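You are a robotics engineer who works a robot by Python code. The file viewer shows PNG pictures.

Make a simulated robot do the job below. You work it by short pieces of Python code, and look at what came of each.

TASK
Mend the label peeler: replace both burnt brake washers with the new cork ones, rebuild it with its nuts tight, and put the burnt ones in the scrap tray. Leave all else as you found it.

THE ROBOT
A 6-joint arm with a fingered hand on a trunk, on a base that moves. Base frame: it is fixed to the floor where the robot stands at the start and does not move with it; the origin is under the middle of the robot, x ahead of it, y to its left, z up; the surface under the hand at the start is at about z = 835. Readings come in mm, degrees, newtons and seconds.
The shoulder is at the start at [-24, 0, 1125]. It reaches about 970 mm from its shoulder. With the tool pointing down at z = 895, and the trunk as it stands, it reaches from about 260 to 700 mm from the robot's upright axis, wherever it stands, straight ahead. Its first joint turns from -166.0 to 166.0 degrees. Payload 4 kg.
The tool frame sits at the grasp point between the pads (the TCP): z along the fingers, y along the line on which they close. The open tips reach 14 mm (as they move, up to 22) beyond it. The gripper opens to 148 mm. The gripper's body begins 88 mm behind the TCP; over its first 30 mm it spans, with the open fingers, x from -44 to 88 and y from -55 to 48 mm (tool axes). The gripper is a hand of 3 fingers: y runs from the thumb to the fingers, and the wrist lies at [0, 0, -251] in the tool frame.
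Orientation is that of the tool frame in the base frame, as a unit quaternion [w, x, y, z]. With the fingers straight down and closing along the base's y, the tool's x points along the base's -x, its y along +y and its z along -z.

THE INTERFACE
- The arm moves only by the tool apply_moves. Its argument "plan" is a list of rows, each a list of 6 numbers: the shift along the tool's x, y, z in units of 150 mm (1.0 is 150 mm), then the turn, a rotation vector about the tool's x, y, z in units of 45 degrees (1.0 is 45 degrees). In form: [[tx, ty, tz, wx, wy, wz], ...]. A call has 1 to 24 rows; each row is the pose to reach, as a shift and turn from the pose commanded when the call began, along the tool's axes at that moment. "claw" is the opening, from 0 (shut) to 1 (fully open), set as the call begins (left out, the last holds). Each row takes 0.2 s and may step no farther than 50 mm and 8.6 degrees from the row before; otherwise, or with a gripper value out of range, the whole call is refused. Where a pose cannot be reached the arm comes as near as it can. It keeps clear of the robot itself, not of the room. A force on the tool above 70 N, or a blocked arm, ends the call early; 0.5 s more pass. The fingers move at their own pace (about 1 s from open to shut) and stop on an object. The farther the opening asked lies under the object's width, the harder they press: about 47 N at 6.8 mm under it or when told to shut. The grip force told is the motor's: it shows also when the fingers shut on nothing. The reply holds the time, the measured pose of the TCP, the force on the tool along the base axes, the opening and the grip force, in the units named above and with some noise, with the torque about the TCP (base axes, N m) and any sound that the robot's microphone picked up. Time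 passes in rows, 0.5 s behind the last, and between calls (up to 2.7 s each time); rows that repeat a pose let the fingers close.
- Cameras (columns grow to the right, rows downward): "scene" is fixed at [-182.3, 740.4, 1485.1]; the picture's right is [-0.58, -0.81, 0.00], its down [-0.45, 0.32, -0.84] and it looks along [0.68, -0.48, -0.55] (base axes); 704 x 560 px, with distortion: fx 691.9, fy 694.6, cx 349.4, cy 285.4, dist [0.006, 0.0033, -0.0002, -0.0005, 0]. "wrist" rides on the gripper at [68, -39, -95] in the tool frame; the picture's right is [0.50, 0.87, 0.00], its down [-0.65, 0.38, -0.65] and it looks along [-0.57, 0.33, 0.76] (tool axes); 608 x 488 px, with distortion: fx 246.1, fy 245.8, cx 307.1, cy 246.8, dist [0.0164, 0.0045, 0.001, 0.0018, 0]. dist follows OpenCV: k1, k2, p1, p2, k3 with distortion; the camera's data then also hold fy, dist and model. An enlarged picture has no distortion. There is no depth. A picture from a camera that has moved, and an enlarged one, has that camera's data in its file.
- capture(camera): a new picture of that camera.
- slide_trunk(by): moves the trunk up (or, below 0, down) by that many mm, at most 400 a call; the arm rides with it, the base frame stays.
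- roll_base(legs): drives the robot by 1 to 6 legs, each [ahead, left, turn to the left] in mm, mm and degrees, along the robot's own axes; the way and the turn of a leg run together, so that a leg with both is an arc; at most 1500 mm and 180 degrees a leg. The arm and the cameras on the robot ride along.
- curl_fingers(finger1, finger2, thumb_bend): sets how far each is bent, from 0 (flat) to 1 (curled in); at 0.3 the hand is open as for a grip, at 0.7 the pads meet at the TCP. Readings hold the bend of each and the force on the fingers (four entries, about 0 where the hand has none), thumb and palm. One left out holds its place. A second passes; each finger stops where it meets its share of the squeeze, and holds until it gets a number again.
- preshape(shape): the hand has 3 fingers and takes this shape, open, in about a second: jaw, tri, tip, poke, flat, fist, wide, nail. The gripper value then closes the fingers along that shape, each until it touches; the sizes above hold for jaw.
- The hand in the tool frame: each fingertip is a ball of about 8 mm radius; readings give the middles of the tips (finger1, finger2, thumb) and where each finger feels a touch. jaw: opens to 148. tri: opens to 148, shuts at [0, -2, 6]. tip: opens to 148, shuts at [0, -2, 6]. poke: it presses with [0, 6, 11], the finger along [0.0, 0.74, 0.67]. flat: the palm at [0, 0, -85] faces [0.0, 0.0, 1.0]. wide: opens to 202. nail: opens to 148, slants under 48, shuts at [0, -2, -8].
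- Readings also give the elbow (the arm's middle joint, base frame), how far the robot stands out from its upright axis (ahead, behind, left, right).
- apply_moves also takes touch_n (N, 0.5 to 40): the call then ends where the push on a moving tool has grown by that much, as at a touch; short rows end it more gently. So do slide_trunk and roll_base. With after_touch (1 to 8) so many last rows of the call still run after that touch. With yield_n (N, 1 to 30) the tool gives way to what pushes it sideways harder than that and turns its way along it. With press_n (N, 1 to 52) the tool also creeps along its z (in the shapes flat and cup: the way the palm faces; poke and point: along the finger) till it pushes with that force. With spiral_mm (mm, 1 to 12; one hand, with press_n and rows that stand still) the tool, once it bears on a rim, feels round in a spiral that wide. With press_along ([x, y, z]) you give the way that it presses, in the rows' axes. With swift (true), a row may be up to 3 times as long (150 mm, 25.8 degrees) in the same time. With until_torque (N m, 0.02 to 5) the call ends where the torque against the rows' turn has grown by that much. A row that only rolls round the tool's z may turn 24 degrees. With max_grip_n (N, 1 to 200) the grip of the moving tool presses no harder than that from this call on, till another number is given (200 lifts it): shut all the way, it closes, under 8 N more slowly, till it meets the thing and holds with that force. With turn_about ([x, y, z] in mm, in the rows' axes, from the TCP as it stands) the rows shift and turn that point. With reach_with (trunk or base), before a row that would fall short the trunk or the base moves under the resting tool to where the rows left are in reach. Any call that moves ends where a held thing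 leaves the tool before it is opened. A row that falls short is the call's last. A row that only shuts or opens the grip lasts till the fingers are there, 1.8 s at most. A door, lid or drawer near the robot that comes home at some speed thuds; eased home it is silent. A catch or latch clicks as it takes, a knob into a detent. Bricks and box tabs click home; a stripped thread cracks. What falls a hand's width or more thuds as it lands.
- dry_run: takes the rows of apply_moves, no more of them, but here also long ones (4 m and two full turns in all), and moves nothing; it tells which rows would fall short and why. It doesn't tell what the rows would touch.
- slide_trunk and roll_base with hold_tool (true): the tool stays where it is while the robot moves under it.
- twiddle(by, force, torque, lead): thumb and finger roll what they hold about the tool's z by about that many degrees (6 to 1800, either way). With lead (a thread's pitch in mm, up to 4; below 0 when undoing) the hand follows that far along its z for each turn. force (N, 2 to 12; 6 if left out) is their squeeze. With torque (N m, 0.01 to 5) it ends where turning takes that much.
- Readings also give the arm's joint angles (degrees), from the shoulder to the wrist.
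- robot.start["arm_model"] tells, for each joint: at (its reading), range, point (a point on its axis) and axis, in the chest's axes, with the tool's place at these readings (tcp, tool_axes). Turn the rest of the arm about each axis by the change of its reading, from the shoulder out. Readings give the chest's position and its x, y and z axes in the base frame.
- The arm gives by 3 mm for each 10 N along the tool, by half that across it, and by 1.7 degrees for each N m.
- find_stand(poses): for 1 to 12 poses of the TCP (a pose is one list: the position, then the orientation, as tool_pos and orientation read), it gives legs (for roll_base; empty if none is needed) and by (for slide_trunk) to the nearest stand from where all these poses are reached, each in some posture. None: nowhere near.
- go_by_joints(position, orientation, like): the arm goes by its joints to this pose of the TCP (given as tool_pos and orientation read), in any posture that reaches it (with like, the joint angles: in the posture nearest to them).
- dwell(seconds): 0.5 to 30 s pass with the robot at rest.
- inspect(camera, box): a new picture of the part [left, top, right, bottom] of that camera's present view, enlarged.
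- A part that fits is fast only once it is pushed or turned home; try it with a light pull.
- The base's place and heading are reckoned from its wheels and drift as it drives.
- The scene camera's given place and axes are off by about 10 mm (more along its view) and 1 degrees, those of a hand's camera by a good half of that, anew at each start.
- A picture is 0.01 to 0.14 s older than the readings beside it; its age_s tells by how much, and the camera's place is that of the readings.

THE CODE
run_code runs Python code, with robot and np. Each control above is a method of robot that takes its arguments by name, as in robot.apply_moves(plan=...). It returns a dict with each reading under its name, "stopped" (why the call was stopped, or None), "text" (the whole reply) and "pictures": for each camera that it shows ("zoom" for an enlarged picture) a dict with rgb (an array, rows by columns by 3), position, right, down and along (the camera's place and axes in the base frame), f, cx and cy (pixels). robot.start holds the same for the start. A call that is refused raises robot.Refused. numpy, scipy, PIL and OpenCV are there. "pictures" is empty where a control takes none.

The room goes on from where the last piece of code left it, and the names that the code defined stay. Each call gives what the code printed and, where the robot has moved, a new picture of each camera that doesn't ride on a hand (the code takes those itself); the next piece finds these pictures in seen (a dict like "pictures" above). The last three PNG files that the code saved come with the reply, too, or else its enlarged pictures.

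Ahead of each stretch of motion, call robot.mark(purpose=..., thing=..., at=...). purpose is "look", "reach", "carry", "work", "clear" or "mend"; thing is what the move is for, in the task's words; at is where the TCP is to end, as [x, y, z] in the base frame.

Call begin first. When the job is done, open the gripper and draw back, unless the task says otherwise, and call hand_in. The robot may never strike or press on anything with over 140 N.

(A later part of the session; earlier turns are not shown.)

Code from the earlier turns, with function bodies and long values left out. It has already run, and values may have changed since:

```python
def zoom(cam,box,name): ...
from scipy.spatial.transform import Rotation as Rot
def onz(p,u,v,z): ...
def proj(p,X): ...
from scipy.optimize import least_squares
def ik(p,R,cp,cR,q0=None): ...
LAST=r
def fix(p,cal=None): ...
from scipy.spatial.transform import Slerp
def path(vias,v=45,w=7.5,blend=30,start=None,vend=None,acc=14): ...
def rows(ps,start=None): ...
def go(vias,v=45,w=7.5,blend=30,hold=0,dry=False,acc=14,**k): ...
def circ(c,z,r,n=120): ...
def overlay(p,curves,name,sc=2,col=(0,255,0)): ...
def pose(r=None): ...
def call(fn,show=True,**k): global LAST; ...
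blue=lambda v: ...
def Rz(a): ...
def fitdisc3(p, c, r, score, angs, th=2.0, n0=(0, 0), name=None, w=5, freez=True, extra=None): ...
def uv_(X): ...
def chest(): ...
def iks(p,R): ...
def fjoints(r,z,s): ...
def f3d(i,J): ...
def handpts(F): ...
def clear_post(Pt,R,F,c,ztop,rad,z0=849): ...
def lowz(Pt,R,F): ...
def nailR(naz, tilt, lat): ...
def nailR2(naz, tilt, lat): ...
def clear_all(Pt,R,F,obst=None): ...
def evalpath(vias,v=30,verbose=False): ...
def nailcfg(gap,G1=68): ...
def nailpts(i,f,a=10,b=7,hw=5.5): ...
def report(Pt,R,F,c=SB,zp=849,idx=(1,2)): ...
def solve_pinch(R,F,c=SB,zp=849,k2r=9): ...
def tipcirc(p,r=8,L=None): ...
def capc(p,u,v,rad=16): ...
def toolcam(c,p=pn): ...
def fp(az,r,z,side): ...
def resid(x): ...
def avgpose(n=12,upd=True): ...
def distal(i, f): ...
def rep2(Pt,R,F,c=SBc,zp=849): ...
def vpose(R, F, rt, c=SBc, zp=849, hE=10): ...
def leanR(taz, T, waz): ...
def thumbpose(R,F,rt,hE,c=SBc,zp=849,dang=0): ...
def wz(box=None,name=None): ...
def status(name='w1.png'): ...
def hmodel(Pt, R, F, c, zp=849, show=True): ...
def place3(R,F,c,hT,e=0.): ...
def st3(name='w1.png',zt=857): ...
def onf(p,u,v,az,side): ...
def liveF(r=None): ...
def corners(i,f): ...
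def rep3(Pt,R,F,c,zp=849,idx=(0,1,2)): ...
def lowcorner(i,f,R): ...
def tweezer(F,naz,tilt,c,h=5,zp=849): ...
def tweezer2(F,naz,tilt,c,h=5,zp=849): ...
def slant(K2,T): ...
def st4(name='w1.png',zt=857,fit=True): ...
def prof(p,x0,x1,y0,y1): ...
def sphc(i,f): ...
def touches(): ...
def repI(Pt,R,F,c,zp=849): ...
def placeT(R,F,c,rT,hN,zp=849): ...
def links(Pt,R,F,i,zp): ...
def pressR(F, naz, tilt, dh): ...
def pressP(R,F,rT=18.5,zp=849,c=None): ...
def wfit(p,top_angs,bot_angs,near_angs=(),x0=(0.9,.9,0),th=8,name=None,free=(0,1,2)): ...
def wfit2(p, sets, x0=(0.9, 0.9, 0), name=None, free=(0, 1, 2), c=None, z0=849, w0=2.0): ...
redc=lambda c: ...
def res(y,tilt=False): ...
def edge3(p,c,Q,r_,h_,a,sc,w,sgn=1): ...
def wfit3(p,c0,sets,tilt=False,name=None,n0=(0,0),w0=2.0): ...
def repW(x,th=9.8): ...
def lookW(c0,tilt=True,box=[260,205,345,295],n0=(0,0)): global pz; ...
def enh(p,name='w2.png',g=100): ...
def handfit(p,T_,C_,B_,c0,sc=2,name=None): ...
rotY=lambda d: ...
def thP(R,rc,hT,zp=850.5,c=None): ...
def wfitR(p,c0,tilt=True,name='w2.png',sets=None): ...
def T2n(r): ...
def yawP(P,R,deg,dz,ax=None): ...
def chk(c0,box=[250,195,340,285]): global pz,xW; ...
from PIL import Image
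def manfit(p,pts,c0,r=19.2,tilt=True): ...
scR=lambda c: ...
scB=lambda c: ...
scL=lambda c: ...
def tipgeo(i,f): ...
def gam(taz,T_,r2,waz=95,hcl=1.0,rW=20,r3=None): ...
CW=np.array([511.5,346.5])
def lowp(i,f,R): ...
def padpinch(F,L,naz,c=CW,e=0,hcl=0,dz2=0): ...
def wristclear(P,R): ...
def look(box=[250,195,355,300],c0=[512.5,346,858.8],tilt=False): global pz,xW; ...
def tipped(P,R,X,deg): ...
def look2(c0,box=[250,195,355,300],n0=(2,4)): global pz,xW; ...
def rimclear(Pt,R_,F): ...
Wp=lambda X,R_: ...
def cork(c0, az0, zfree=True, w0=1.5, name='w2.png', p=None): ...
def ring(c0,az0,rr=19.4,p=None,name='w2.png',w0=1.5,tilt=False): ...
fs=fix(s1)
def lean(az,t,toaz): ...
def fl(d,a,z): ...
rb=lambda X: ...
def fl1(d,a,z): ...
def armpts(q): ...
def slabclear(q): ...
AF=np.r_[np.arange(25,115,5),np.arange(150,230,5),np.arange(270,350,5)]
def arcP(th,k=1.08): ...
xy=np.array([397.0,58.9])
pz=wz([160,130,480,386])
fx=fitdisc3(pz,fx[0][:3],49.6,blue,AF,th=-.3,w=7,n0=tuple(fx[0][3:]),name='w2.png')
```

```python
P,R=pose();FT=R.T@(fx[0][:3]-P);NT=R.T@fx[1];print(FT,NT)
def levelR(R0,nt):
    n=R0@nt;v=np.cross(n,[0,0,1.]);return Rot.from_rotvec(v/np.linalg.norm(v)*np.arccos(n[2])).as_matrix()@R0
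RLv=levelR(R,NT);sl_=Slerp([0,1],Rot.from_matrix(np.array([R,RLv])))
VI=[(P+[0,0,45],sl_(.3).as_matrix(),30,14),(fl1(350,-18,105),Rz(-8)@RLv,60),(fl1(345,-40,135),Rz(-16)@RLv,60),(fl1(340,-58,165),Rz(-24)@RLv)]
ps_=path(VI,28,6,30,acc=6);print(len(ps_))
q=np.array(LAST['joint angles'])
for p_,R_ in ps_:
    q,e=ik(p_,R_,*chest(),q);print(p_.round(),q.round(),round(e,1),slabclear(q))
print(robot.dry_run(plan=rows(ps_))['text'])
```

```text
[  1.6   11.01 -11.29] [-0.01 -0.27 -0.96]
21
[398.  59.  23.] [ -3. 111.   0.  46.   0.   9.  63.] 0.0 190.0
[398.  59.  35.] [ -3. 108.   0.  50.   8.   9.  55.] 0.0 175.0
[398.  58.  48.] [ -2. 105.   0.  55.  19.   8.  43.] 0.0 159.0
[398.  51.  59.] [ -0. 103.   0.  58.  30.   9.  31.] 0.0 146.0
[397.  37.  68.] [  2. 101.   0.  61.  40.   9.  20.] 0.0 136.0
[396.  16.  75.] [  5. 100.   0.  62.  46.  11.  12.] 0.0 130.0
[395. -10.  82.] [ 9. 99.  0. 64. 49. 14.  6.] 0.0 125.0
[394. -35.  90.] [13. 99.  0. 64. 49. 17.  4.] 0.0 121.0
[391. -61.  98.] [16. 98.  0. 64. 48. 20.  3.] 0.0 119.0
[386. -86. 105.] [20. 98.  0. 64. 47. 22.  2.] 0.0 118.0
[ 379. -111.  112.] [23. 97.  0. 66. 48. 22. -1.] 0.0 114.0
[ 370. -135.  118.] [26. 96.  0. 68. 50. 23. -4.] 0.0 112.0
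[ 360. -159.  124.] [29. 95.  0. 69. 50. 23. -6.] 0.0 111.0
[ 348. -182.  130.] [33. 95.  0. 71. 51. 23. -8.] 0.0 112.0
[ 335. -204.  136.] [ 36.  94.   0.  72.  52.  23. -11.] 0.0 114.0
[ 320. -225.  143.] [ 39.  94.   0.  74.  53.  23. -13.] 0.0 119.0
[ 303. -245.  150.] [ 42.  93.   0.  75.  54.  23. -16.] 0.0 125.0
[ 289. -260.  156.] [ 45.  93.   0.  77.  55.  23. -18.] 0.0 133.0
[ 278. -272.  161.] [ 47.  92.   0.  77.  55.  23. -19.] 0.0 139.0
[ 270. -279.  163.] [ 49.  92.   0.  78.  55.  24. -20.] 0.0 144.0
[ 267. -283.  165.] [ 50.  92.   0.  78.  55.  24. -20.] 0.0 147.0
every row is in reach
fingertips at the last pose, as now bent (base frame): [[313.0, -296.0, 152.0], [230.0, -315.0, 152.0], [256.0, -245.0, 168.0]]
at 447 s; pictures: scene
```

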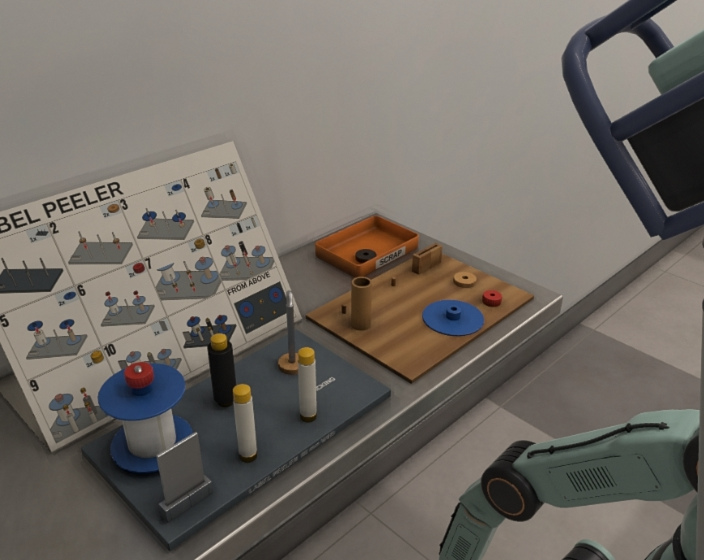

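```python
robot.mark(purpose='carry',thing='lower flange of the backing reel',at=[546.,195.,945.])
r=go(VI,v=28,w=6,acc=6,hold=1);touches()
def inhand(name='w2.png'):
    global pz,fx
    P,R=pose();pz=wz([160,130,480,386]);n=R@NT;a0=np.degrees(np.arctan2(R[1,1],R[0,1]))+51.6
    fx=fitdisc3(pz,P+R@FT,49.6,blue,AF+a0,th=-.3,w=5,n0=(np.degrees(-n[1]),np.degrees(n[0])),name=name);print(fx,'tool',R.T@(fx[0][:3]-P),R.T@fx[1])
inhand();print(r['stands out'])
```

```text
t 451.2 pos [ 267.2 -283.5  165.5] az -75.9 z [ -66.  259. -963.] F [0.1, -0.3, 0.5] T [0.0, -0.02, 0.0] gap 62.8 grip 3.6 stop 
   tips [[43.5, 25.8, 6.6], [-41.0, 24.7, 6.0], [0.2, -39.4, 6.1]] bend [0.48, 0.48, 0.54] ff [2.4, 2.1, 0.0, 0.0, 2.9, 0.0] q [49.6, 92.3, 0.0, 78.1, 55.7, 23.6, -21.6]
   >> touch: [[46.7, 27.9, -15.5], [-46.8, 25.7, -15.1], [-0.1, -33.3, 2.1]]
   est [ 266.85 -283.32  165.2 ] innov [ 0.59 -0.29  0.5 ]
  touch 0 from tip (world) [ 5.12 -6.94 20.7 ] at [ 319.72 -302.06  172.43]
  touch 1 from tip (world) [-3.93 -7.84 20.07] at [ 228.5  -322.66  172.99]
  touch 2 from tip (world) [ 1.41 -6.81  2.21] at [ 258.83 -251.69  172.15]
  tips (world) [array([ 232.43, -314.82,  152.92]), array([ 257.42, -244.88,  169.94])]
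(array([ 272.23, -296.74,  173.25,   -0.09,   -0.34]), array([-0.01,  0.  ,  1.  ]), 0.04, 50) tool [  1.92  11.62 -11.62] [-0.01 -0.27 -0.96]
[288.0, 308.0, 331.0, 413.0]
at 451 s; pictures: scene, w2.png
```

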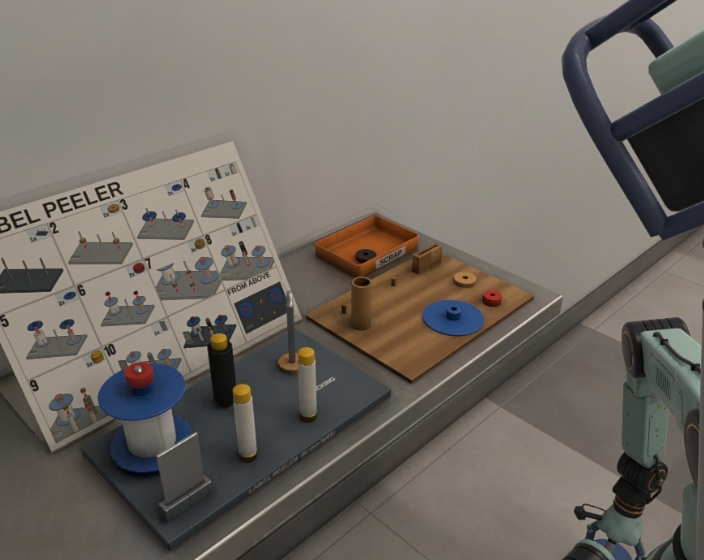

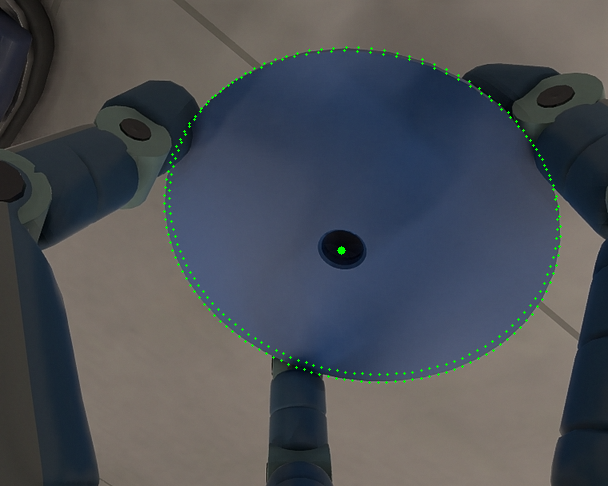

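```python
r=call('slide_trunk',by=268);touches();inhand()
print(r['robot x, y, heading'],r['stands out'],r['trunk travel left (down, up)'])
def side(phi,roll=0,pitch=0):
    a=np.radians(phi);z=np.array([np.cos(a),np.sin(a),0]);y=np.array([0,0,1.]);R=np.stack([np.cross(y,z),y,z],1)
    return R@Rot.from_rotvec([np.radians(pitch),0,0]).as_matrix()@Rot.from_rotvec([0,0,np.radians(roll)]).as_matrix()
CORE=np.array([546,194.7])
for phi in (24,40,55,70,85):
    for roll in (0,180):
        R_=side(phi,roll)
        for nm,c,z in (('core',CORE,924),('B',CW,990),('Blow',CW,903)):
            if (roll==0)!=(nm=='core'): continue
            print(phi,roll,nm,[q.round() for q in iks(np.r_[c,z]-38*R_[:,2],R_)])
```

```text
t 455.0 pos [ 266.  -284.2  432.8] az -75.9 z [ -68.  259. -963.] F [0.2, 0.4, 0.2] T [0.01, -0.01, -0.03] gap 62.8 grip 3.7 stop 
   tips [[43.5, 25.8, 6.6], [-41.0, 24.7, 6.0], [0.2, -39.4, 6.1]] bend [0.48, 0.48, 0.54] ff [2.3, 2.0, 0.1, 0.1, 2.8, 0.0] q [52.9, 96.3, 0.0, 76.8, 42.2, 21.1, -11.3]
   >> touch: [[47.5, 26.8, -14.7], [-47.1, 26.3, -14.6], [0.2, -34.5, 0.7]]
   est [ 266.  -284.2  432.8] innov None
  touch 0 from tip (world) [ 5.56 -5.48 20.24] at [ 319.36 -301.42  439.65]
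  touch 1 from tip (world) [-4.13 -8.33 19.43] at [ 227.51 -324.09  439.94]
  touch 2 from tip (world) [ 1.52 -5.98  3.89] at [ 258.03 -251.74  441.37]
  tips (world) [array([ 231.65, -315.76,  420.51]), array([ 256.51, -245.76,  437.48])]
(array([ 271.24, -297.42,  441.06,   -0.07,   -0.17]), array([-0.,  0.,  1.]), 0.08, 50) tool [  1.82  11.37 -11.75] [-0.01 -0.27 -0.96]
[46.6, -23.9, 8.2] [273.0, 279.0, 331.0, 408.0] [-276.0, 41.0]
24 0 core [array([ -12.,   54.,    0.,  136.,   -4., -108.,   -3.])]
24 180 B [array([ -39.,   44.,    0.,  132., -157.,   93.,   -4.])]
24 180 Blow [array([ -37.,   58.,    0.,  124., -158.,  100.,   -1.])]
40 0 core [array([   2.,   53.,    0.,  132.,  -34., -101.,   -7.])]
40 180 B []
40 180 Blow []
55 0 core [array([ 10.,  53.,   0., 123., -57., -93.,  -3.])]
55 180 B [array([-14.,  42.,   0., 130., 147.,  89.,  -1.])]
55 180 Blow [array([-14.,  57.,   0., 123., 147.,  95.,  -5.])]
70 0 core [array([ 14.,  55.,   0., 111., -76., -90.,   7.])]
70 180 B [array([ -6.,  44.,   0., 120., 124.,  85.,   6.])]
70 180 Blow [array([ -6.,  57.,   0., 114., 124.,  88.,   1.])]
85 0 core [array([  15.,   59.,    0.,   96.,   89.,   93., -162.]), array([ 15.,  59.,   0.,  96., -91., -93.,  18.])]
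85 180 B [array([ -2.,  47.,   0., 107., 104.,  85.,  17.]), array([  -2.,   47.,    0.,  107.,  -76.,  -85., -163.])]
85 180 Blow [array([ -2.,  59.,   0., 100., 105.,  86.,  12.]), array([  -2.,   59.,    0.,  100.,  -75.,  -86., -168.])]
at 455 s; pictures: scene, w2.png
```

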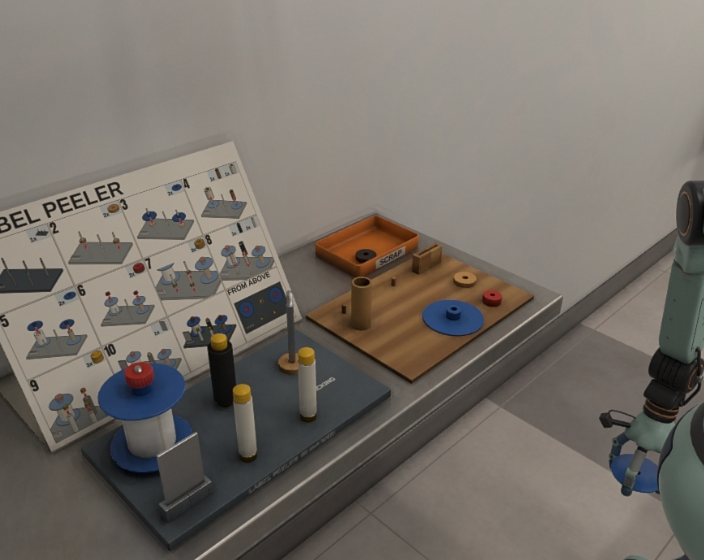

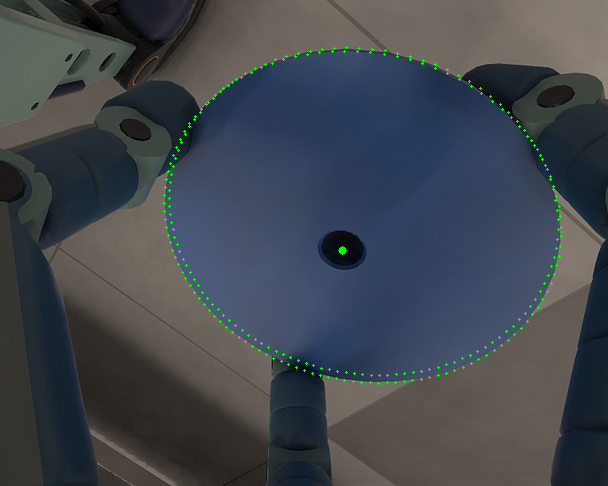

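```python
P,R=pose();B1=np.array(LAST['robot x, y, heading'][:2])
FT=R.T@(fx[0][:3]-P);NT=R.T@fx[1];R0=levelR(R,NT);az0=np.degrees(np.arctan2(R0[1,1],R0[0,1]))
Raz=lambda az:Rz(az-az0)@R0
VA=[(fl1(345,-56,960),Raz(0))]
Pc=np.r_[CORE+[-45,-40],1000]-Raz(88)@FT
VB=[(fl1(400,-30,1010),Raz(40),80),(Pc,Raz(88))]
pa=path(VA,36,7,30,acc=7);pb=path(VB,34,7,30,acc=7,start=VA[0]);print(len(pa),len(pb))
q=np.array(LAST['joint angles'])
for p_,R_ in pa[::2]+pb[::2]+[pb[-1]]:
    q,e=ik(p_,R_,*chest(),q);print(p_.round(),q.round(),round(e,1),slabclear(q))
print(robot.dry_run(plan=rows((pa+pb)[::2]))['text'])
```

```text
19 20
[ 266. -284.  440.] [ 53.  95.   0.  79.  42.  21. -12.] 0.0 149.0
[ 267. -284.  476.] [ 53.  89.   0.  85.  39.  20. -14.] 0.0 143.0
[ 269. -283.  538.] [ 52.  79.   0.  95.  33.  19. -17.] 0.0 136.0
[ 270. -282.  610.] [ 51.  68.   0. 104.  23.  20. -16.] 0.0 129.0
[ 272. -282.  681.] [ 50.  58.   0. 111.  13.  22. -16.] 0.0 130.0
[ 274. -281.  752.] [ 50.  47.   0. 117.   5.  27. -17.] 0.0 152.0
[ 275. -280.  824.] [ 49.  36.   0. 120.  -0.  33. -21.] 0.0 199.0
[ 277. -280.  893.] [ 48.  26.   0. 122.  -4.  41. -28.] 0.0 257.0
[ 278. -279.  940.] [ 48.  19.   0. 122.  -5.  46. -33.] 0.0 299.0
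[ 279. -279.  960.] [ 47.  16.   0. 122.  -6.  49. -35.] 0.0 317.0
[ 284. -275.  962.] [ 46.  16.   0. 121.  -6.  49. -35.] 0.0 317.0
[ 308. -257.  970.] [ 42.  15.   0. 120.  -7.  50. -37.] 0.0 318.0
[ 349. -225.  985.] [ 34.  14.   0. 117.  -9.  53. -40.] 0.0 325.0
[ 391. -186.  999.] [ 25.  14.   0. 114. -11.  55. -44.] 0.0 338.0
[ 424. -136. 1006.] [ 17.  14.   0. 111. -13.  57. -46.] 0.0 345.0
[ 445.  -74. 1004.] [  8.  15.   0. 110. -14.  57. -46.] 0.0 343.0
[ 461.  -12. 1001.] [ -1.  17.   0. 107. -16.  58. -46.] 0.0 340.0
[478.  51. 997.] [ -9.  20.   0. 103. -17.  59. -47.] 0.0 336.0
[493. 105. 994.] [-15.  23.   0.  98. -18.  60. -49.] 0.0 333.0
[501. 135. 992.] [-18.  26.   0.  95. -19.  61. -51.] 0.0 331.0
[502. 141. 992.] [-18.  26.   0.  94. -19.  61. -51.] 0.0 331.0
every row is in reach
fingertips at the last pose, as now bent (base frame): [[460.0, 165.0, 979.0], [545.0, 160.0, 980.0], [501.0, 100.0, 996.0]]
at 455 s; pictures: scene
```

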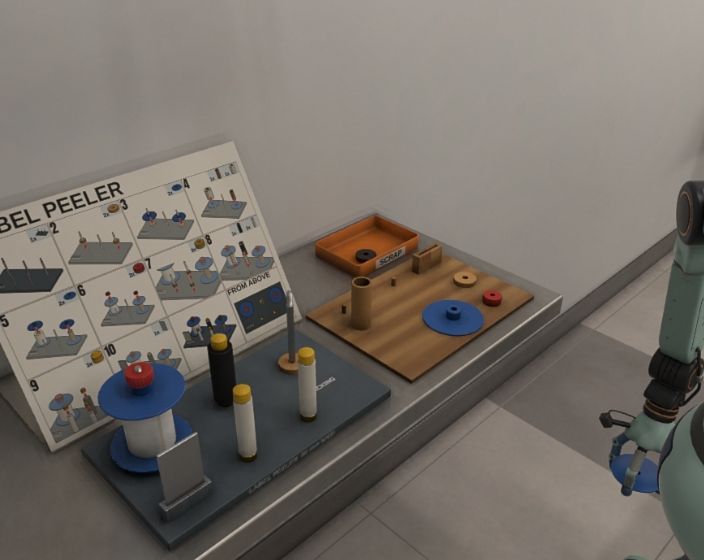

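```python
Pc=np.r_[CORE+[8,-118],985]-Raz(88)@FT
VB=[(fl1(400,-34,1000),Raz(40),80),(Pc,Raz(88))]
robot.mark(purpose='carry',thing='lower flange of the backing reel',at=[550.,180.,918.])
r=go(VA,v=36,w=7,acc=7)
if r['stopped'] is None and r['finger forces'][4]>1:
    r=go(VB,v=34,w=7,acc=7,hold=1)
touches();pw=wz(None,'w0.png');inhand()
```

```text
t 459.2 pos [ 277.5 -279.   960.2] az -0.0 z [-268.   -1. -964.] F [0.5, -0.3, -0.3] T [0.0, 0.02, -0.01] gap 62.5 grip 3.4 stop 
   tips [[43.5, 25.8, 6.6], [-41.0, 24.7, 6.0], [0.2, -39.4, 6.1]] bend [0.48, 0.49, 0.54] ff [2.3, 1.9, 0.0, 0.0, 2.5, 0.0] q [47.6, 16.5, 0.0, 121.7, -5.5, 48.7, -35.7]
   >> touch: [[46.9, 26.6, -15.7], [-46.7, 25.9, -15.8], [-0.4, -34.3, 0.7]]
   est [ 277.89 -279.02  960.14] innov [-1.29  0.07  0.2 ]
t 463.3 pos [556.2  62.1 976.4] az 88.0 z [ -11. -269. -963.] F [-0.5, 0.1, -0.7] T [-0.04, 0.03, -0.04] gap 62.0 grip 3.2 stop 
   tips [[43.0, 25.2, 6.7], [-41.0, 24.7, 6.0], [0.2, -39.4, 6.1]] bend [0.48, 0.49, 0.54] ff [2.1, 1.9, 0.0, 0.0, 2.5, 0.1] q [-8.3, 30.1, 0.0, 89.5, -18.6, 59.1, -61.1]
   >> touch: [[47.3, 26.7, -16.8], [-47.2, 25.9, -14.8], [-0.5, -34.3, 0.7]]
   est [555.71  62.36 976.62] innov [ 0.81 -0.43 -0.37]
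  touch 0 from tip (world) [-4.08  7.92 22.22] at [509.45  94.19 985.51]
  touch 1 from tip (world) [ 6.39  6.55 19.72] at [603.85  89.67 983.98]
  touch 2 from tip (world) [0.91 6.34 3.83] at [555.07  29.14 985.2 ]
  tips (world) [array([597.47,  83.12, 964.26]), array([554.16,  22.8 , 981.37])]
(array([554.77,  76.77, 985.19,   0.79,  -0.09]), array([-0.  , -0.01,  1.  ]), 0.04, 50) tool [  1.41  11.53 -12.13] [-0.   -0.28 -0.96]
at 463 s; pictures: scene, w0.png, w2.png
```

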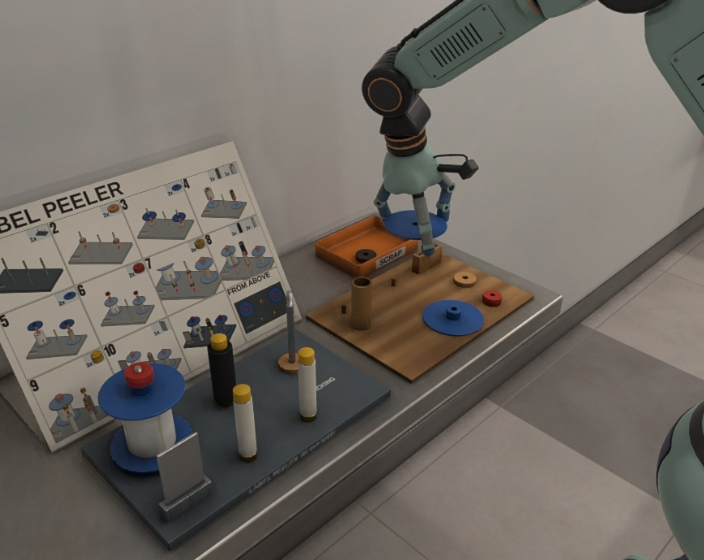

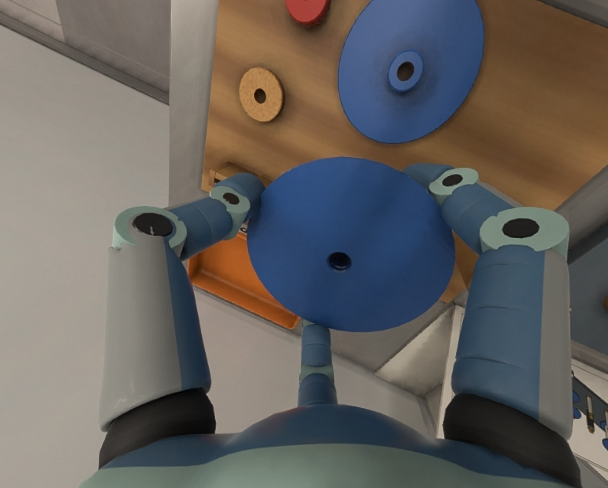

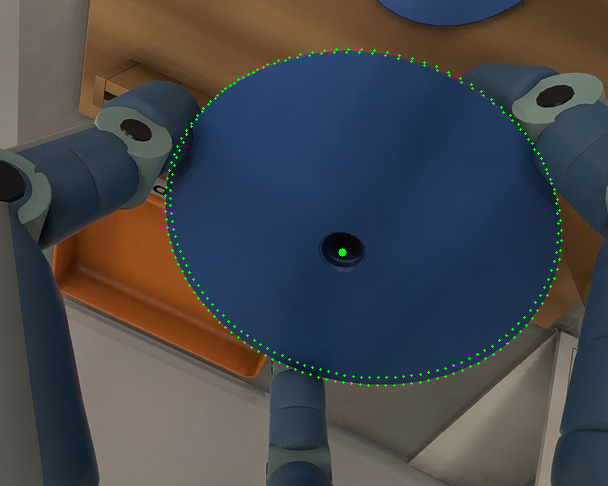

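```python
def holec(p,X,r=5.3,dark_in=True,w=2.0,name=None):
    S_=[(np.arange(0,360,10),r,0,scL,-1,0)]
    f=fix(p);x=np.array(X,float)
    for it in range(3):
        E=np.array([edge3(p,x,np.eye(3),r,0,a,scL,w if it==0 else .8,-1 if dark_in else 1) for a in range(0,360,10)])
        Q=np.array([onz(f,u,v,x[2]) for u,v in E[:,:2]])
        s=least_squares(lambda y:np.hypot(Q[:,0]-y[0],Q[:,1]-y[1])-y[2],[x[0],x[1],r],loss='cauchy',f_scale=.15);x[:2]=s.x[:2];r=s.x[2]
    return x,round(r,2)
ff=fix(pw)
wa=wz([355,30,455,110]);wb=wz([210,55,310,135])
A_w=holec(wa,onz(ff,405,71,860.5));B_w=holec(wb,onz(ff,260,95,852));print('wrist',A_w,B_w)
sa=zoom('scene',[400,262,517,355]);sb=zoom('scene',[340,200,457,293],'s1.png');sc_=zoom('scene',[305,250,422,343],'s2.png')
A_s=holec(sa,[469.8,63.9,860.5]);B_s=holec(sa,[540,-29.5,852]);print('scene',A_s,B_s)
print('offsets',A_w[0]-A_s[0],B_w[0]-B_s[0])
C_s=holec(sc_,[544,196,922.5],r=12.75,w=3);print('core',C_s)
fs=fitdisc3(sb,fx[0][:3]+[-6,3,0],49.6,blue,np.r_[np.arange(-20,100,5),np.arange(170,250,5)],th=2,w=8,freez=False,name='s1.png');print(fs,fx[0][:3]-fs[0][:3])
```

```text
wrist (array([473.54,  57.28, 860.5 ]), np.float64(5.0)) (array([541.34, -35.99, 852.  ]), np.float64(5.51))
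Traceback (most recent call last):
  File "code310", line 12, in <module>
    sa=zoom('scene',[400,262,517,355]);sb=zoom('scene',[340,200,457,293],'s1.png');sc_=zoom('scene',[305,250,422,343],'s2.png')
TypeError: zoom() missing 1 required positional argument: 'name'
at 463 s; pictures: 934_zoom.png, 935_zoom.png
```

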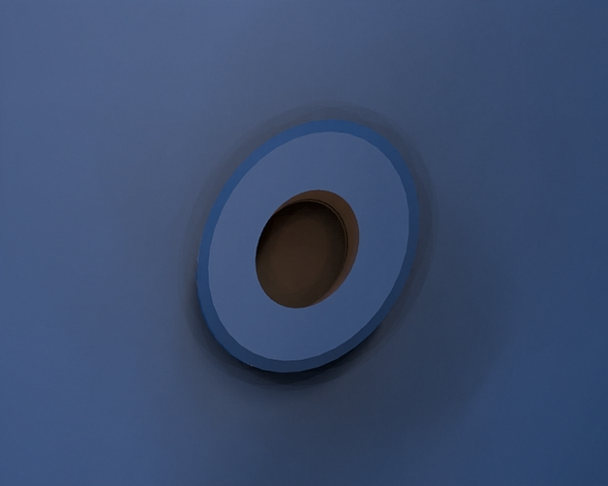

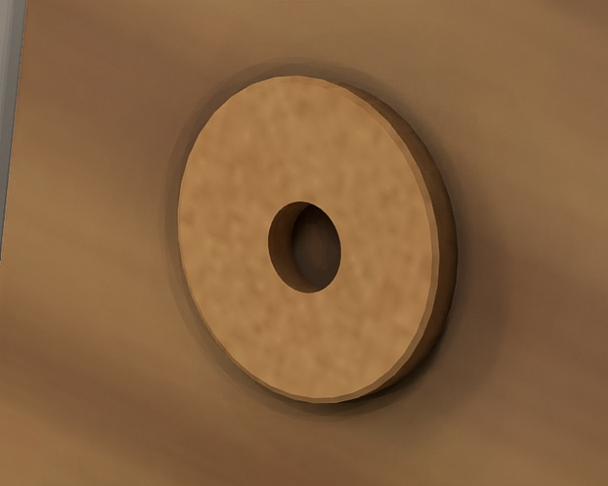

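```python
sa=zoom('scene',[400,262,517,355],'s0.png');sb=zoom('scene',[355,185,472,278],'s1.png');sc_=zoom('scene',[305,250,422,343],'s2.png')
A_w=(onz(fix(wa),307.5,249,860.5),0)
A_s=holec(sa,[469.8,63.9,860.5]);B_s=holec(sa,[540,-29.5,852]);print('scene',A_s,B_s)
print('offsets',A_w[0]-A_s[0],B_w[0]-B_s[0])
C_s=holec(sc_,[544,196,922.5],r=12.75,w=3);print('core',C_s)
overlay(sc_,[circ(C_s[0],922.5,12.75),circ(C_s[0],922.5,16),circ(C_s[0],842.5,16)],'s2.png',sc=1)
fs=fitdisc3(sb,fx[0][:3]+[-4,5,0],49.6,blue,np.r_[np.arange(-20,100,5),np.arange(170,250,5)],th=2,w=8,freez=False,name='s1.png');print(fs,fx[0][:3]-fs[0][:3])
```

```text
scene (array([470.67,  64.36, 860.5 ]), np.float64(5.38)) (array([539.11, -27.9 , 852.  ]), np.float64(5.31))
offsets [ 2.13 -6.78  0.  ] [ 2.23 -8.08  0.  ]
core (array([542.2 , 197.43, 922.5 ]), np.float64(12.48))
(array([552.41,  85.38, 985.2 ,   0.6 ,   0.25]), array([ 0.  , -0.01,  1.  ]), 0.08, 37) [ 2.36 -8.61 -0.  ]
at 463 s; pictures: s0.png, s2.png, s1.png
```

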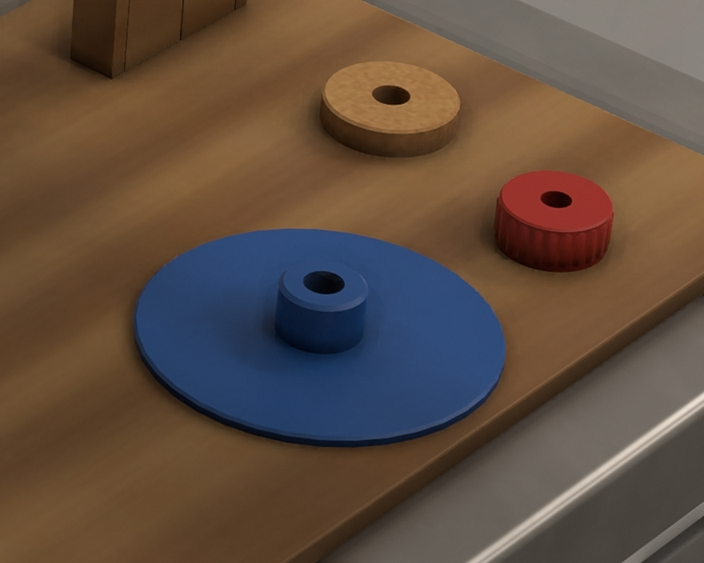

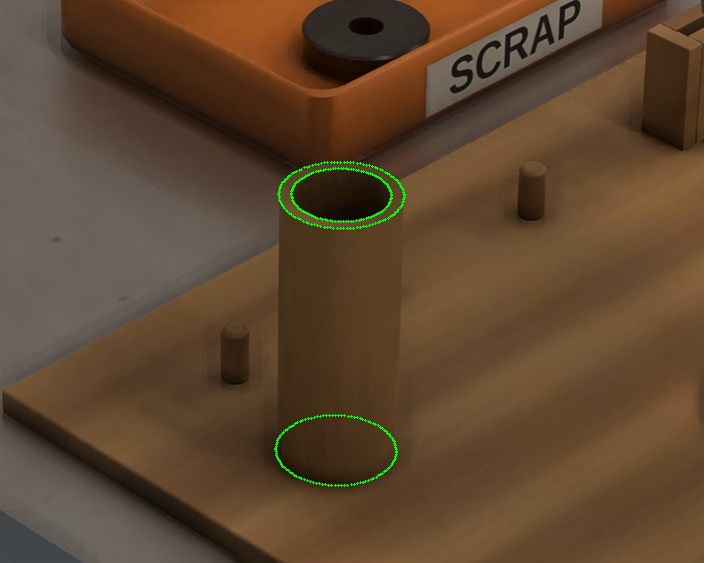

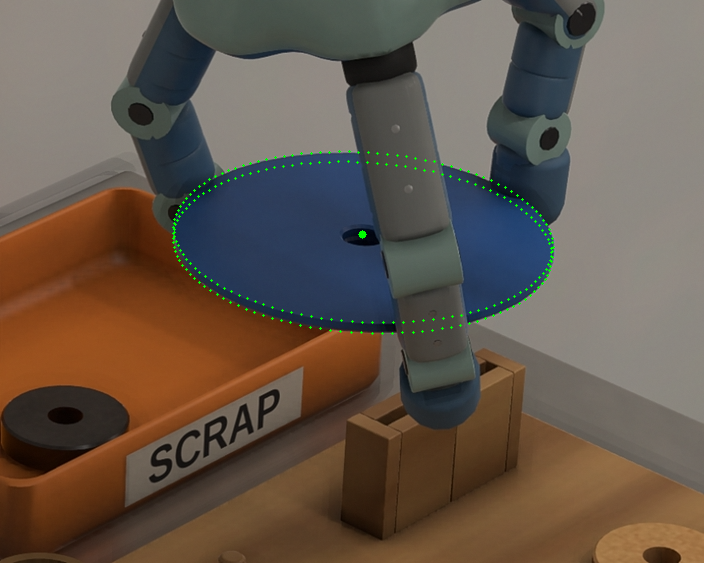

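```python
fsc=fix(sc_);vd=C_s[0][:2]-fsc['position'][:2];vd/=np.linalg.norm(vd);a0=np.degrees(np.arctan2(-vd[1],-vd[0]))
E=np.array([edge3(sc_,np.r_[C_s[0][:2]+vd,842.5],np.eye(3),16,0,a,scR,4,-1) for a in a0+np.arange(-60,61,10)])
Q=np.array([onz(fsc,u,v,842.5) for u,v in E[:,:2]]);print(E[:,:2].round())
cb=least_squares(lambda y:np.hypot(Q[:,0]-y[0],Q[:,1]-y[1])-15.8,C_s[0][:2],loss='cauchy',f_scale=.3).x;print('foot',cb)
for z in (920.5,921.5,922.5): print(z,holec(sc_,np.r_[C_s[0][:2]+vd*(922.5-z)*1.5,z],r=12.6,w=2))
Image.fromarray(np.clip(sc_['rgb'][400:510,260:420]*2.2,0,255).astype(np.uint8)).resize((960,660),Image.BICUBIC).save('s2.png')
```

```text
[[277. 466.]
 [287. 470.]
 [294. 475.]
 [303. 479.]
 [313. 482.]
 [324. 484.]
 [335. 485.]
 [346. 485.]
 [357. 483.]
 [367. 481.]
 [376. 477.]
 [384. 472.]
 [396. 469.]]
foot [541.87 197.47]
920.5 (array([544.72, 195.49, 920.5 ]), np.float64(12.52))
921.5 (array([543.46, 196.46, 921.5 ]), np.float64(12.5))
922.5 (array([542.19, 197.43, 922.5 ]), np.float64(12.47))
at 463 s; pictures: s2.png
```

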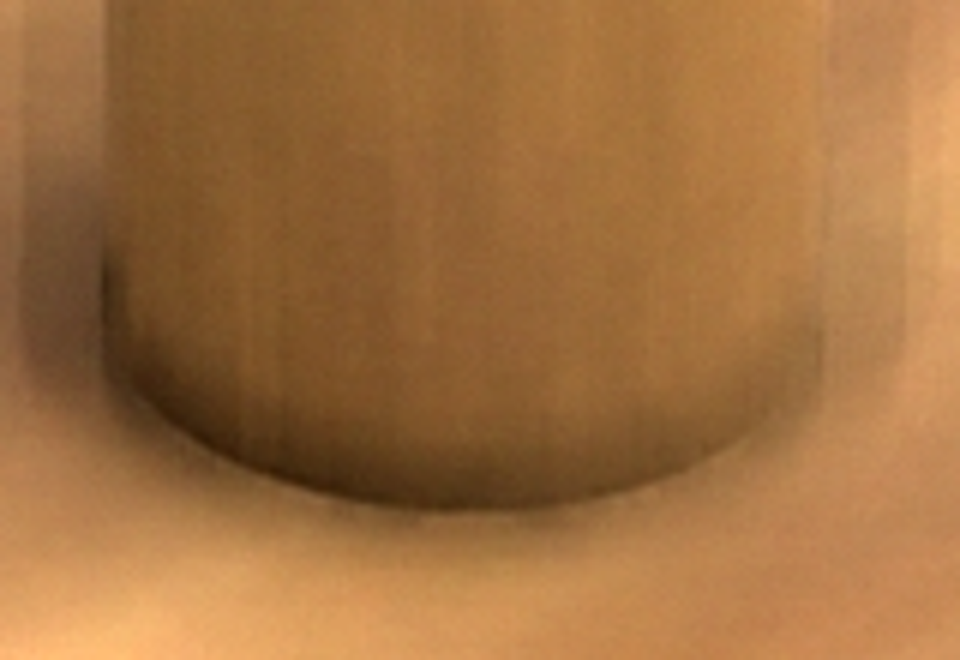

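```python
OFF=np.array([2.3,-7.8]);CO=np.array([542.1,197.45])+OFF
P,R=pose();FT=R.T@(fx[0][:3]-P);NT=R.T@fx[1];RC=levelR(R,NT)
Pc=np.r_[CO,945.5]-RC@FT
r=go([(Pc+[0,-6,18],RC,14),(Pc,RC)],v=24,acc=6,hold=1)
inhand()
u=np.ravel(proj(fix(seen['scene']),np.array([542,197,915])));sb=zoom('scene',[int(u[0]-58),int(u[1]-46),int(u[0]+59),int(u[1]+47)],'s1.png')
fs=fitdisc3(sb,fx[0][:3]-np.r_[OFF,0],49.6,blue,np.r_[np.arange(-20,100,5),np.arange(170,250,5)],th=2,w=5,freez=False,name='s1.png');print(fs,'to core',np.array([542.1,197.45])-fs[0][:2],CO-fx[0][:2])
```

```text
t 465.5 pos [546.  174.6 937.1] az 87.9 z [  -9. -283. -959.] F [0.8, 0.6, -0.3] T [-0.01, -0.01, 0.03] gap 62.0 grip 3.6 stop 
   tips [[43.0, 25.2, 6.7], [-41.0, 24.7, 6.0], [0.2, -39.4, 6.1]] bend [0.48, 0.49, 0.54] ff [2.2, 1.9, 0.0, 0.1, 2.4, 0.0] q [-19.5, 38.5, 0.0, 81.8, -19.1, 62.1, -49.7]
   >> touch: [[47.7, 27.3, -15.4], [-46.8, 26.8, -14.0], [-0.2, -34.3, 1.0]]
   est [545.6  174.91 937.11] innov [ 0.67 -0.52 -0.02]
(array([544.93, 189.39, 945.74,   0.4 ,  -0.01]), array([-0.  , -0.01,  1.  ]), 0.11, 49) tool [  1.17  11.41 -12.36] [-0.   -0.29 -0.96]
(array([543.64, 197.  , 945.74,  -0.02,   0.02]), array([0., 0., 1.]), 0.09, 39) to core [-1.54  0.45] [-0.53  0.26]
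at 466 s; pictures: scene, w2.png, s1.png
```

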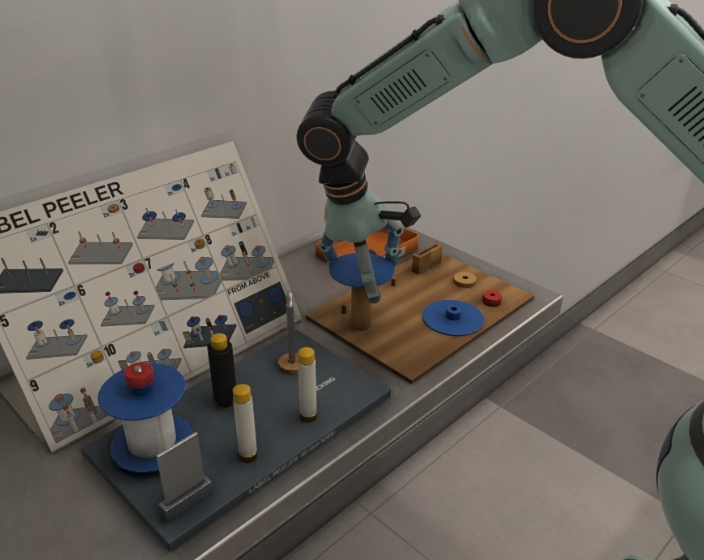

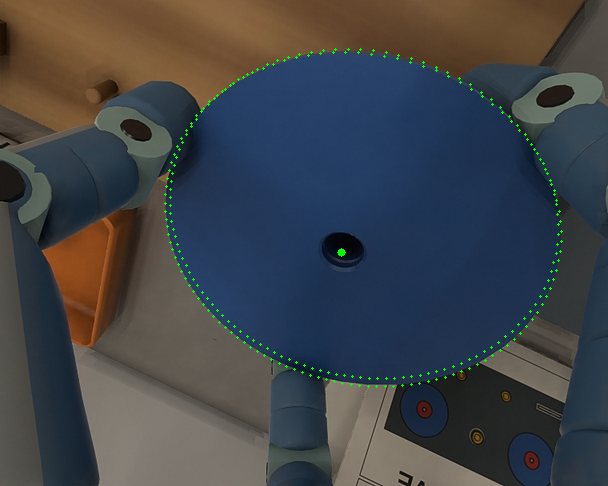

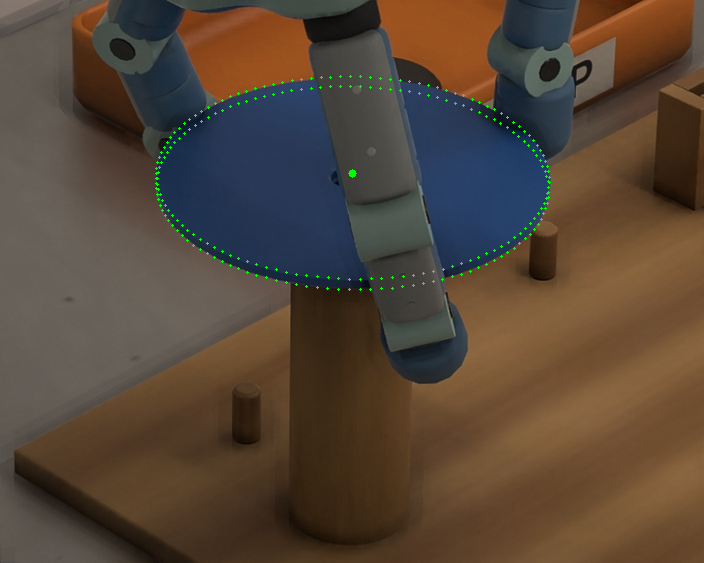

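```python
P,R=pose()
dz=[1.5,3.5,5,6.5,8,10,13,16,18,19.2,20.2,21.2]
ps=[(P+[-1.0*min(1,d/3),.3*min(1,d/3),-d],RC) for d in dz]
r=call('apply_moves',plan=rows(ps),touch_n=1.5);touches()
inhand()
sb=zoom('scene',[int(u[0]-58),int(u[1]-46),int(u[0]+59),int(u[1]+47)],'s1.png')
fs=fitdisc3(sb,fx[0][:3]-np.r_[OFF,0],49.6,blue,np.r_[np.arange(-20,100,5),np.arange(170,250,5)],th=2,w=5,freez=False);print(fs)
```

```text
t 468.8 pos [545.9 174.8 915.8] az 88.0 z [  -9. -281. -960.] F [-0.1, 0.4, 1.3] T [0.0, -0.04, 0.03] gap 62.4 grip 3.5 stop stopped in row 12: the force on the tool changed by as much as was asked; the commanded po
   tips [[43.0, 24.6, 5.6], [-41.9, 23.5, 6.5], [0.2, -39.4, 6.1]] bend [0.48, 0.49, 0.54] ff [2.0, 1.9, 0.0, 0.0, 2.5, 0.0] q [-19.4, 40.1, 0.0, 82.6, -19.5, 59.8, -49.0]
   >> touch: [[47.0, 26.5, -15.7], [-47.5, 25.7, -16.3], [0.3, -34.6, 0.3]]
   est [545.9 174.8 915.8] innov None
  touch 0 from tip (world) [-3.75  7.94 19.9 ] at [499.94 206.24 923.38]
  touch 1 from tip (world) [ 5.87  8.32 21.27] at [594.37 202.4  924.26]
  touch 2 from tip (world) [0.11 6.24 4.22] at [544.45 141.54 925.24]
  tips (world) [array([588.5 , 194.08, 902.99]), array([544.34, 135.3 , 921.02])]
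(array([545.1 , 189.15, 924.81,   0.04,   0.03]), array([ 0., -0.,  1.]), 0.08, 50) tool [  1.28  11.2  -12.67] [-0.   -0.28 -0.96]
(array([542.74, 196.11, 924.82,  -0.31,  -0.15]), array([-0.  ,  0.01,  1.  ]), 0.12, 39)
at 469 s; pictures: scene, w2.png, s1.png
```

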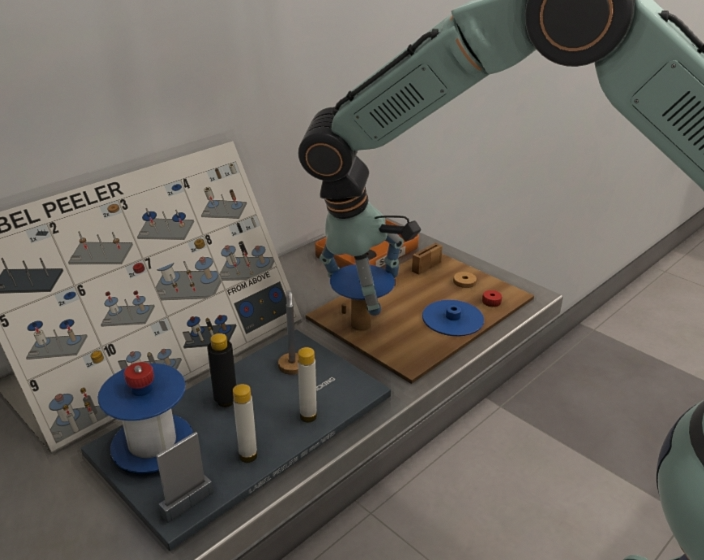

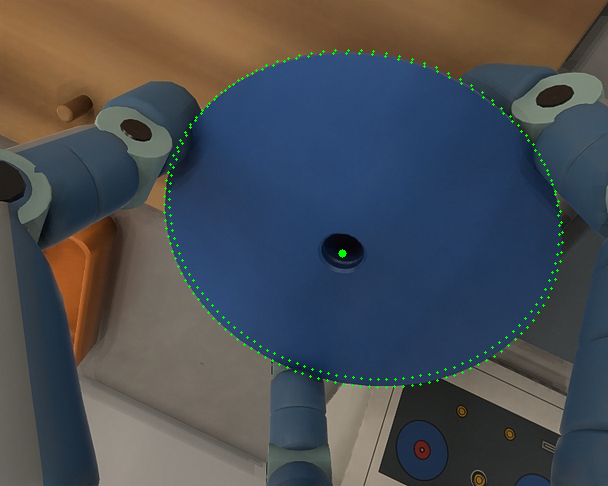

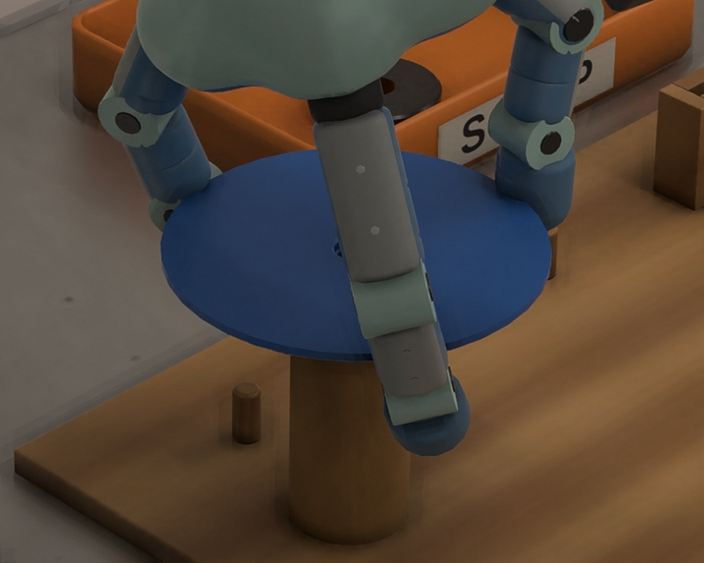

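```python
robot.mark(purpose='clear',thing='lower flange of the backing reel',at=[546.,150.,975.])
r=call('curl_fingers',finger1=0.40,finger2=0.40,thumb_bend=0.46)
inhand()
sb=zoom('scene',[int(u[0]-58),int(u[1]-46),int(u[0]+59),int(u[1]+47)],'s1.png')
FC=fx[0][:3].copy()
```

```text
t 470.1 pos [546.  174.8 915.6] az 88.0 z [  -9. -281. -960.] F [-0.6, -0.4, 0.3] T [0.03, 0.03, 0.04] gap 82.0 grip 0.0 stop 
   tips [[52.8, 30.8, 6.2], [-52.2, 29.5, 6.4], [-0.1, -50.1, 6.3]] bend [0.41, 0.42, 0.48] ff [0.1, 0.0, 0.1, 0.1, 0.0, 0.0] q [-19.4, 40.1, 0.0, 82.6, -19.5, 59.8, -48.9]
   >> mean force: [0.05, -0.15, 0.25]
   est [545.94 174.8  915.72] innov [ 0.1  0.  -0.2]
(array([545.05, 189.17, 924.94,  -0.14,  -0.13]), array([-0.,  0.,  1.]), 0.08, 50) tool [  1.37  11.17 -12.88] [ 0.   -0.28 -0.96]
at 470 s; pictures: scene, w2.png, s1.png
```

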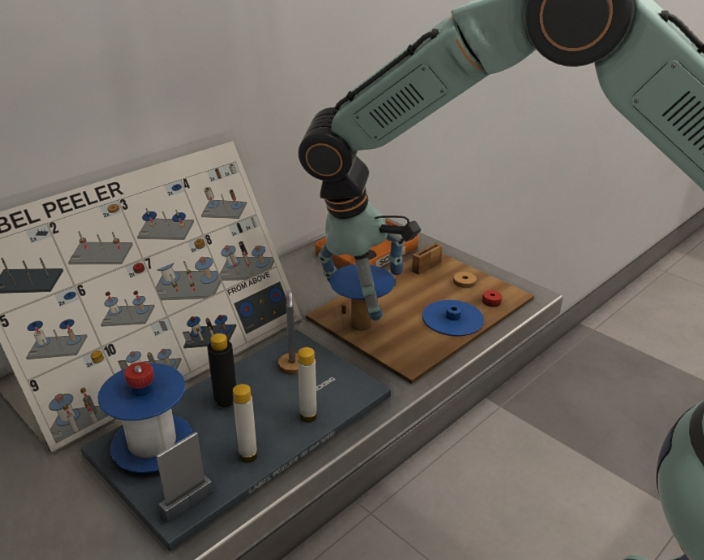

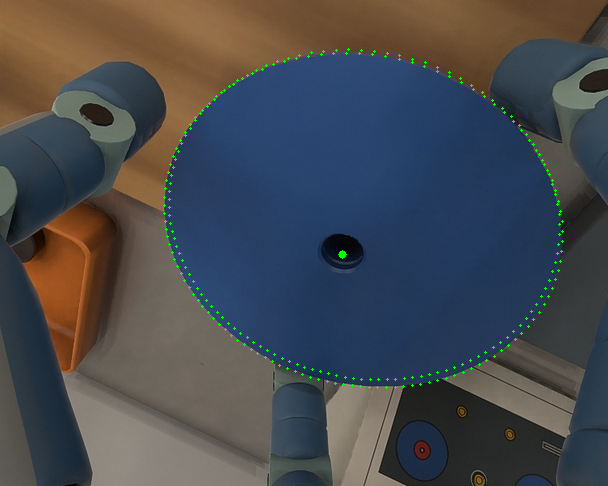

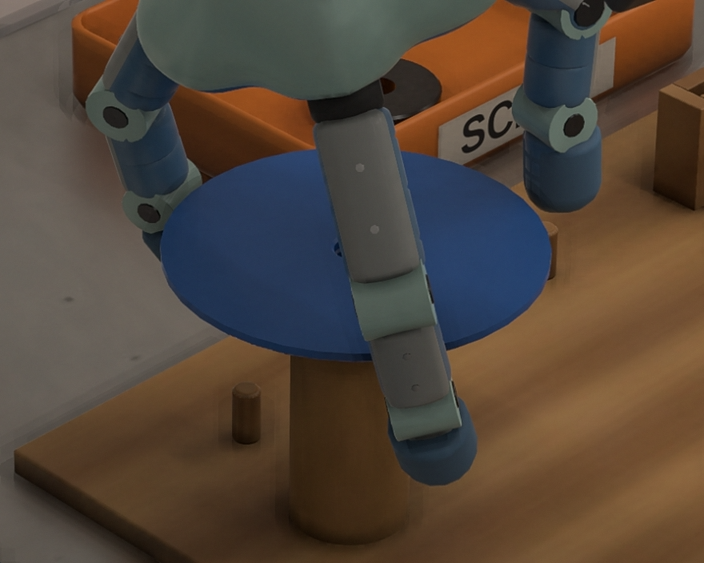

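```python
r=call('curl_fingers',finger1=0.32,finger2=0.32,thumb_bend=0.38,show=False)
P,R=pose()
r=go([(P+[0,-4,62],R)],v=20,acc=12)
r=call('preshape',shape='jaw')
RS=side(88);zS=RS[:,2];ZD=923.4
Ppre=np.r_[FC[:2],ZD]-82*zS
P,R=pose();sl_=Slerp([0,1],Rot.from_matrix(np.array([R,RS])))
VI=[(P*.45+Ppre*.55+[0,-28,32],sl_(.62).as_matrix(),40),(Ppre,RS)]
ps_=path(VI,30,8.2,30,acc=14);print(len(ps_))
OB3=[(FC[:2],925,50),(np.array([470.7,64.4])+OFF,861,12),(np.array([470.7,64.4])+OFF,846,50),(np.array([539,-28])+OFF,853,20),(np.array([613,20])+OFF,877,8),(np.array([617,-10])+OFF,877,8),(np.array([621,-40])+OFF,877,8)]
jaw=lambda g:[(8+g/2,6,10)]*3
q=np.array(LAST['joint angles'])
for k,(p_,R_) in enumerate(ps_):
    q,e=ik(p_,R_,*chest(),q);g=max(26,148-30*max(0,k-1));print(p_.round(),q.round(),round(e,1),clear_all(p_,R_,jaw(g),OB3[:3]),min(lowz(p_,R_,jaw(g)).values()))
print(robot.dry_run(plan=rows(ps_))['text'])
```

```text
t 472.9 pos [544.8 171.3 978. ] az 88.0 z [  -9. -281. -960.] F [0.1, 0.1, -0.4] T [0.0, 0.01, 0.01] gap 101.2 grip 0.0 stop 
   tips [[58.9, 33.8, 5.6], [-54.9, 31.9, 5.7], [-0.1, -65.8, 5.9]] bend [0.37, 0.4, 0.39] ff [0.0, 0.0, 0.0, 0.0, 0.1, 0.1] q [-19.4, 34.7, 0.0, 81.3, -18.4, 66.0, -51.4]
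   est [545.15 171.15 977.9 ] innov [-1.16  0.5   0.33]
t 473.8 pos [544.7 171.2 977.9] az 88.0 z [  -9. -281. -960.] F [-0.9, 0.4, 0.4] T [-0.02, 0.01, 0.02] gap 144.3 grip 0.2 stop 
   tips [[70.3, 40.2, 6.3], [-69.4, 40.0, 5.5], [-0.3, -79.5, 7.6]] bend [0.31, 0.31, 0.31] ff [0.0, 0.0, 0.0, 0.0, 0.1, 0.0] q [-19.4, 34.7, 0.0, 81.3, -18.4, 66.1, -51.4]
   est [544.97 171.17 977.9 ] innov [-0.45  0.05 -0.  ]
15
[545. 168. 978.] [-18.  33.   0.  83. -16.  64. -54.] 0.0 [35.4, 136.4, 138.9] 954.1
[545. 162. 978.] [-15.  31.   0.  87. -10.  58. -60.] 0.0 [38.9, 127.0, 129.5] 958.7
[545. 154. 978.] [-11.  28.   0.  91.  -1.  53. -69.] 0.0 [40.1, 118.9, 119.3] 962.7
[544. 147. 979.] [ -6.  27.   0.  94.  10.  50. -80.] 0.0 [43.3, 115.5, 113.8] 956.0
[544. 139. 979.] [ -2.  26.   0.  97.  22.  48. -93.] 0.0 [41.7, 116.6, 113.1] 953.8
[544. 132. 979.] [   3.   26.    0.   99.   34.   49. -106.] 0.0 [37.5, 121.4, 116.4] 955.4
[544. 126. 978.] [   7.   27.    0.  100.   45.   52. -117.] 0.0 [37.0, 117.9, 113.1] 952.6
[544. 120. 976.] [  11.   30.    0.  101.   54.   57. -127.] 0.0 [36.0, 113.8, 108.9] 948.8
[543. 116. 973.] [  14.   33.    0.  101.   61.   62. -135.] 0.0 [34.3, 104.1, 104.5] 944.5
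[543. 111. 967.] [  16.   37.    0.  101.   67.   68. -142.] 0.0 [31.8, 91.6, 91.4] 935.7
[543. 108. 958.] [  18.   42.    0.   99.   71.   75. -148.] 0.0 [27.8, 78.2, 75.1] 919.1
[543. 108. 947.] [  20.   47.    0.   97.   75.   82. -153.] 0.0 [23.5, 64.9, 57.4] 901.0
[542. 107. 936.] [  20.   53.    0.   95.   79.   88. -156.] 0.0 [20.6, 45.2, 40.5] 883.2
[542. 107. 927.] [  20.   58.    0.   92.   81.   94. -158.] 0.0 [18.4, 28.4, 26.7] 869.8
[542. 107. 923.] [  20.   60.    0.   91.   82.   96. -159.] 0.0 [17.5, 22.1, 18.4] 864.3
every row is in reach
fingertips at the last pose, as now bent (base frame): [[472.0, 115.0, 963.0], [611.0, 111.0, 964.0], [543.0, 114.0, 843.0]]
at 474 s; pictures: scene
```

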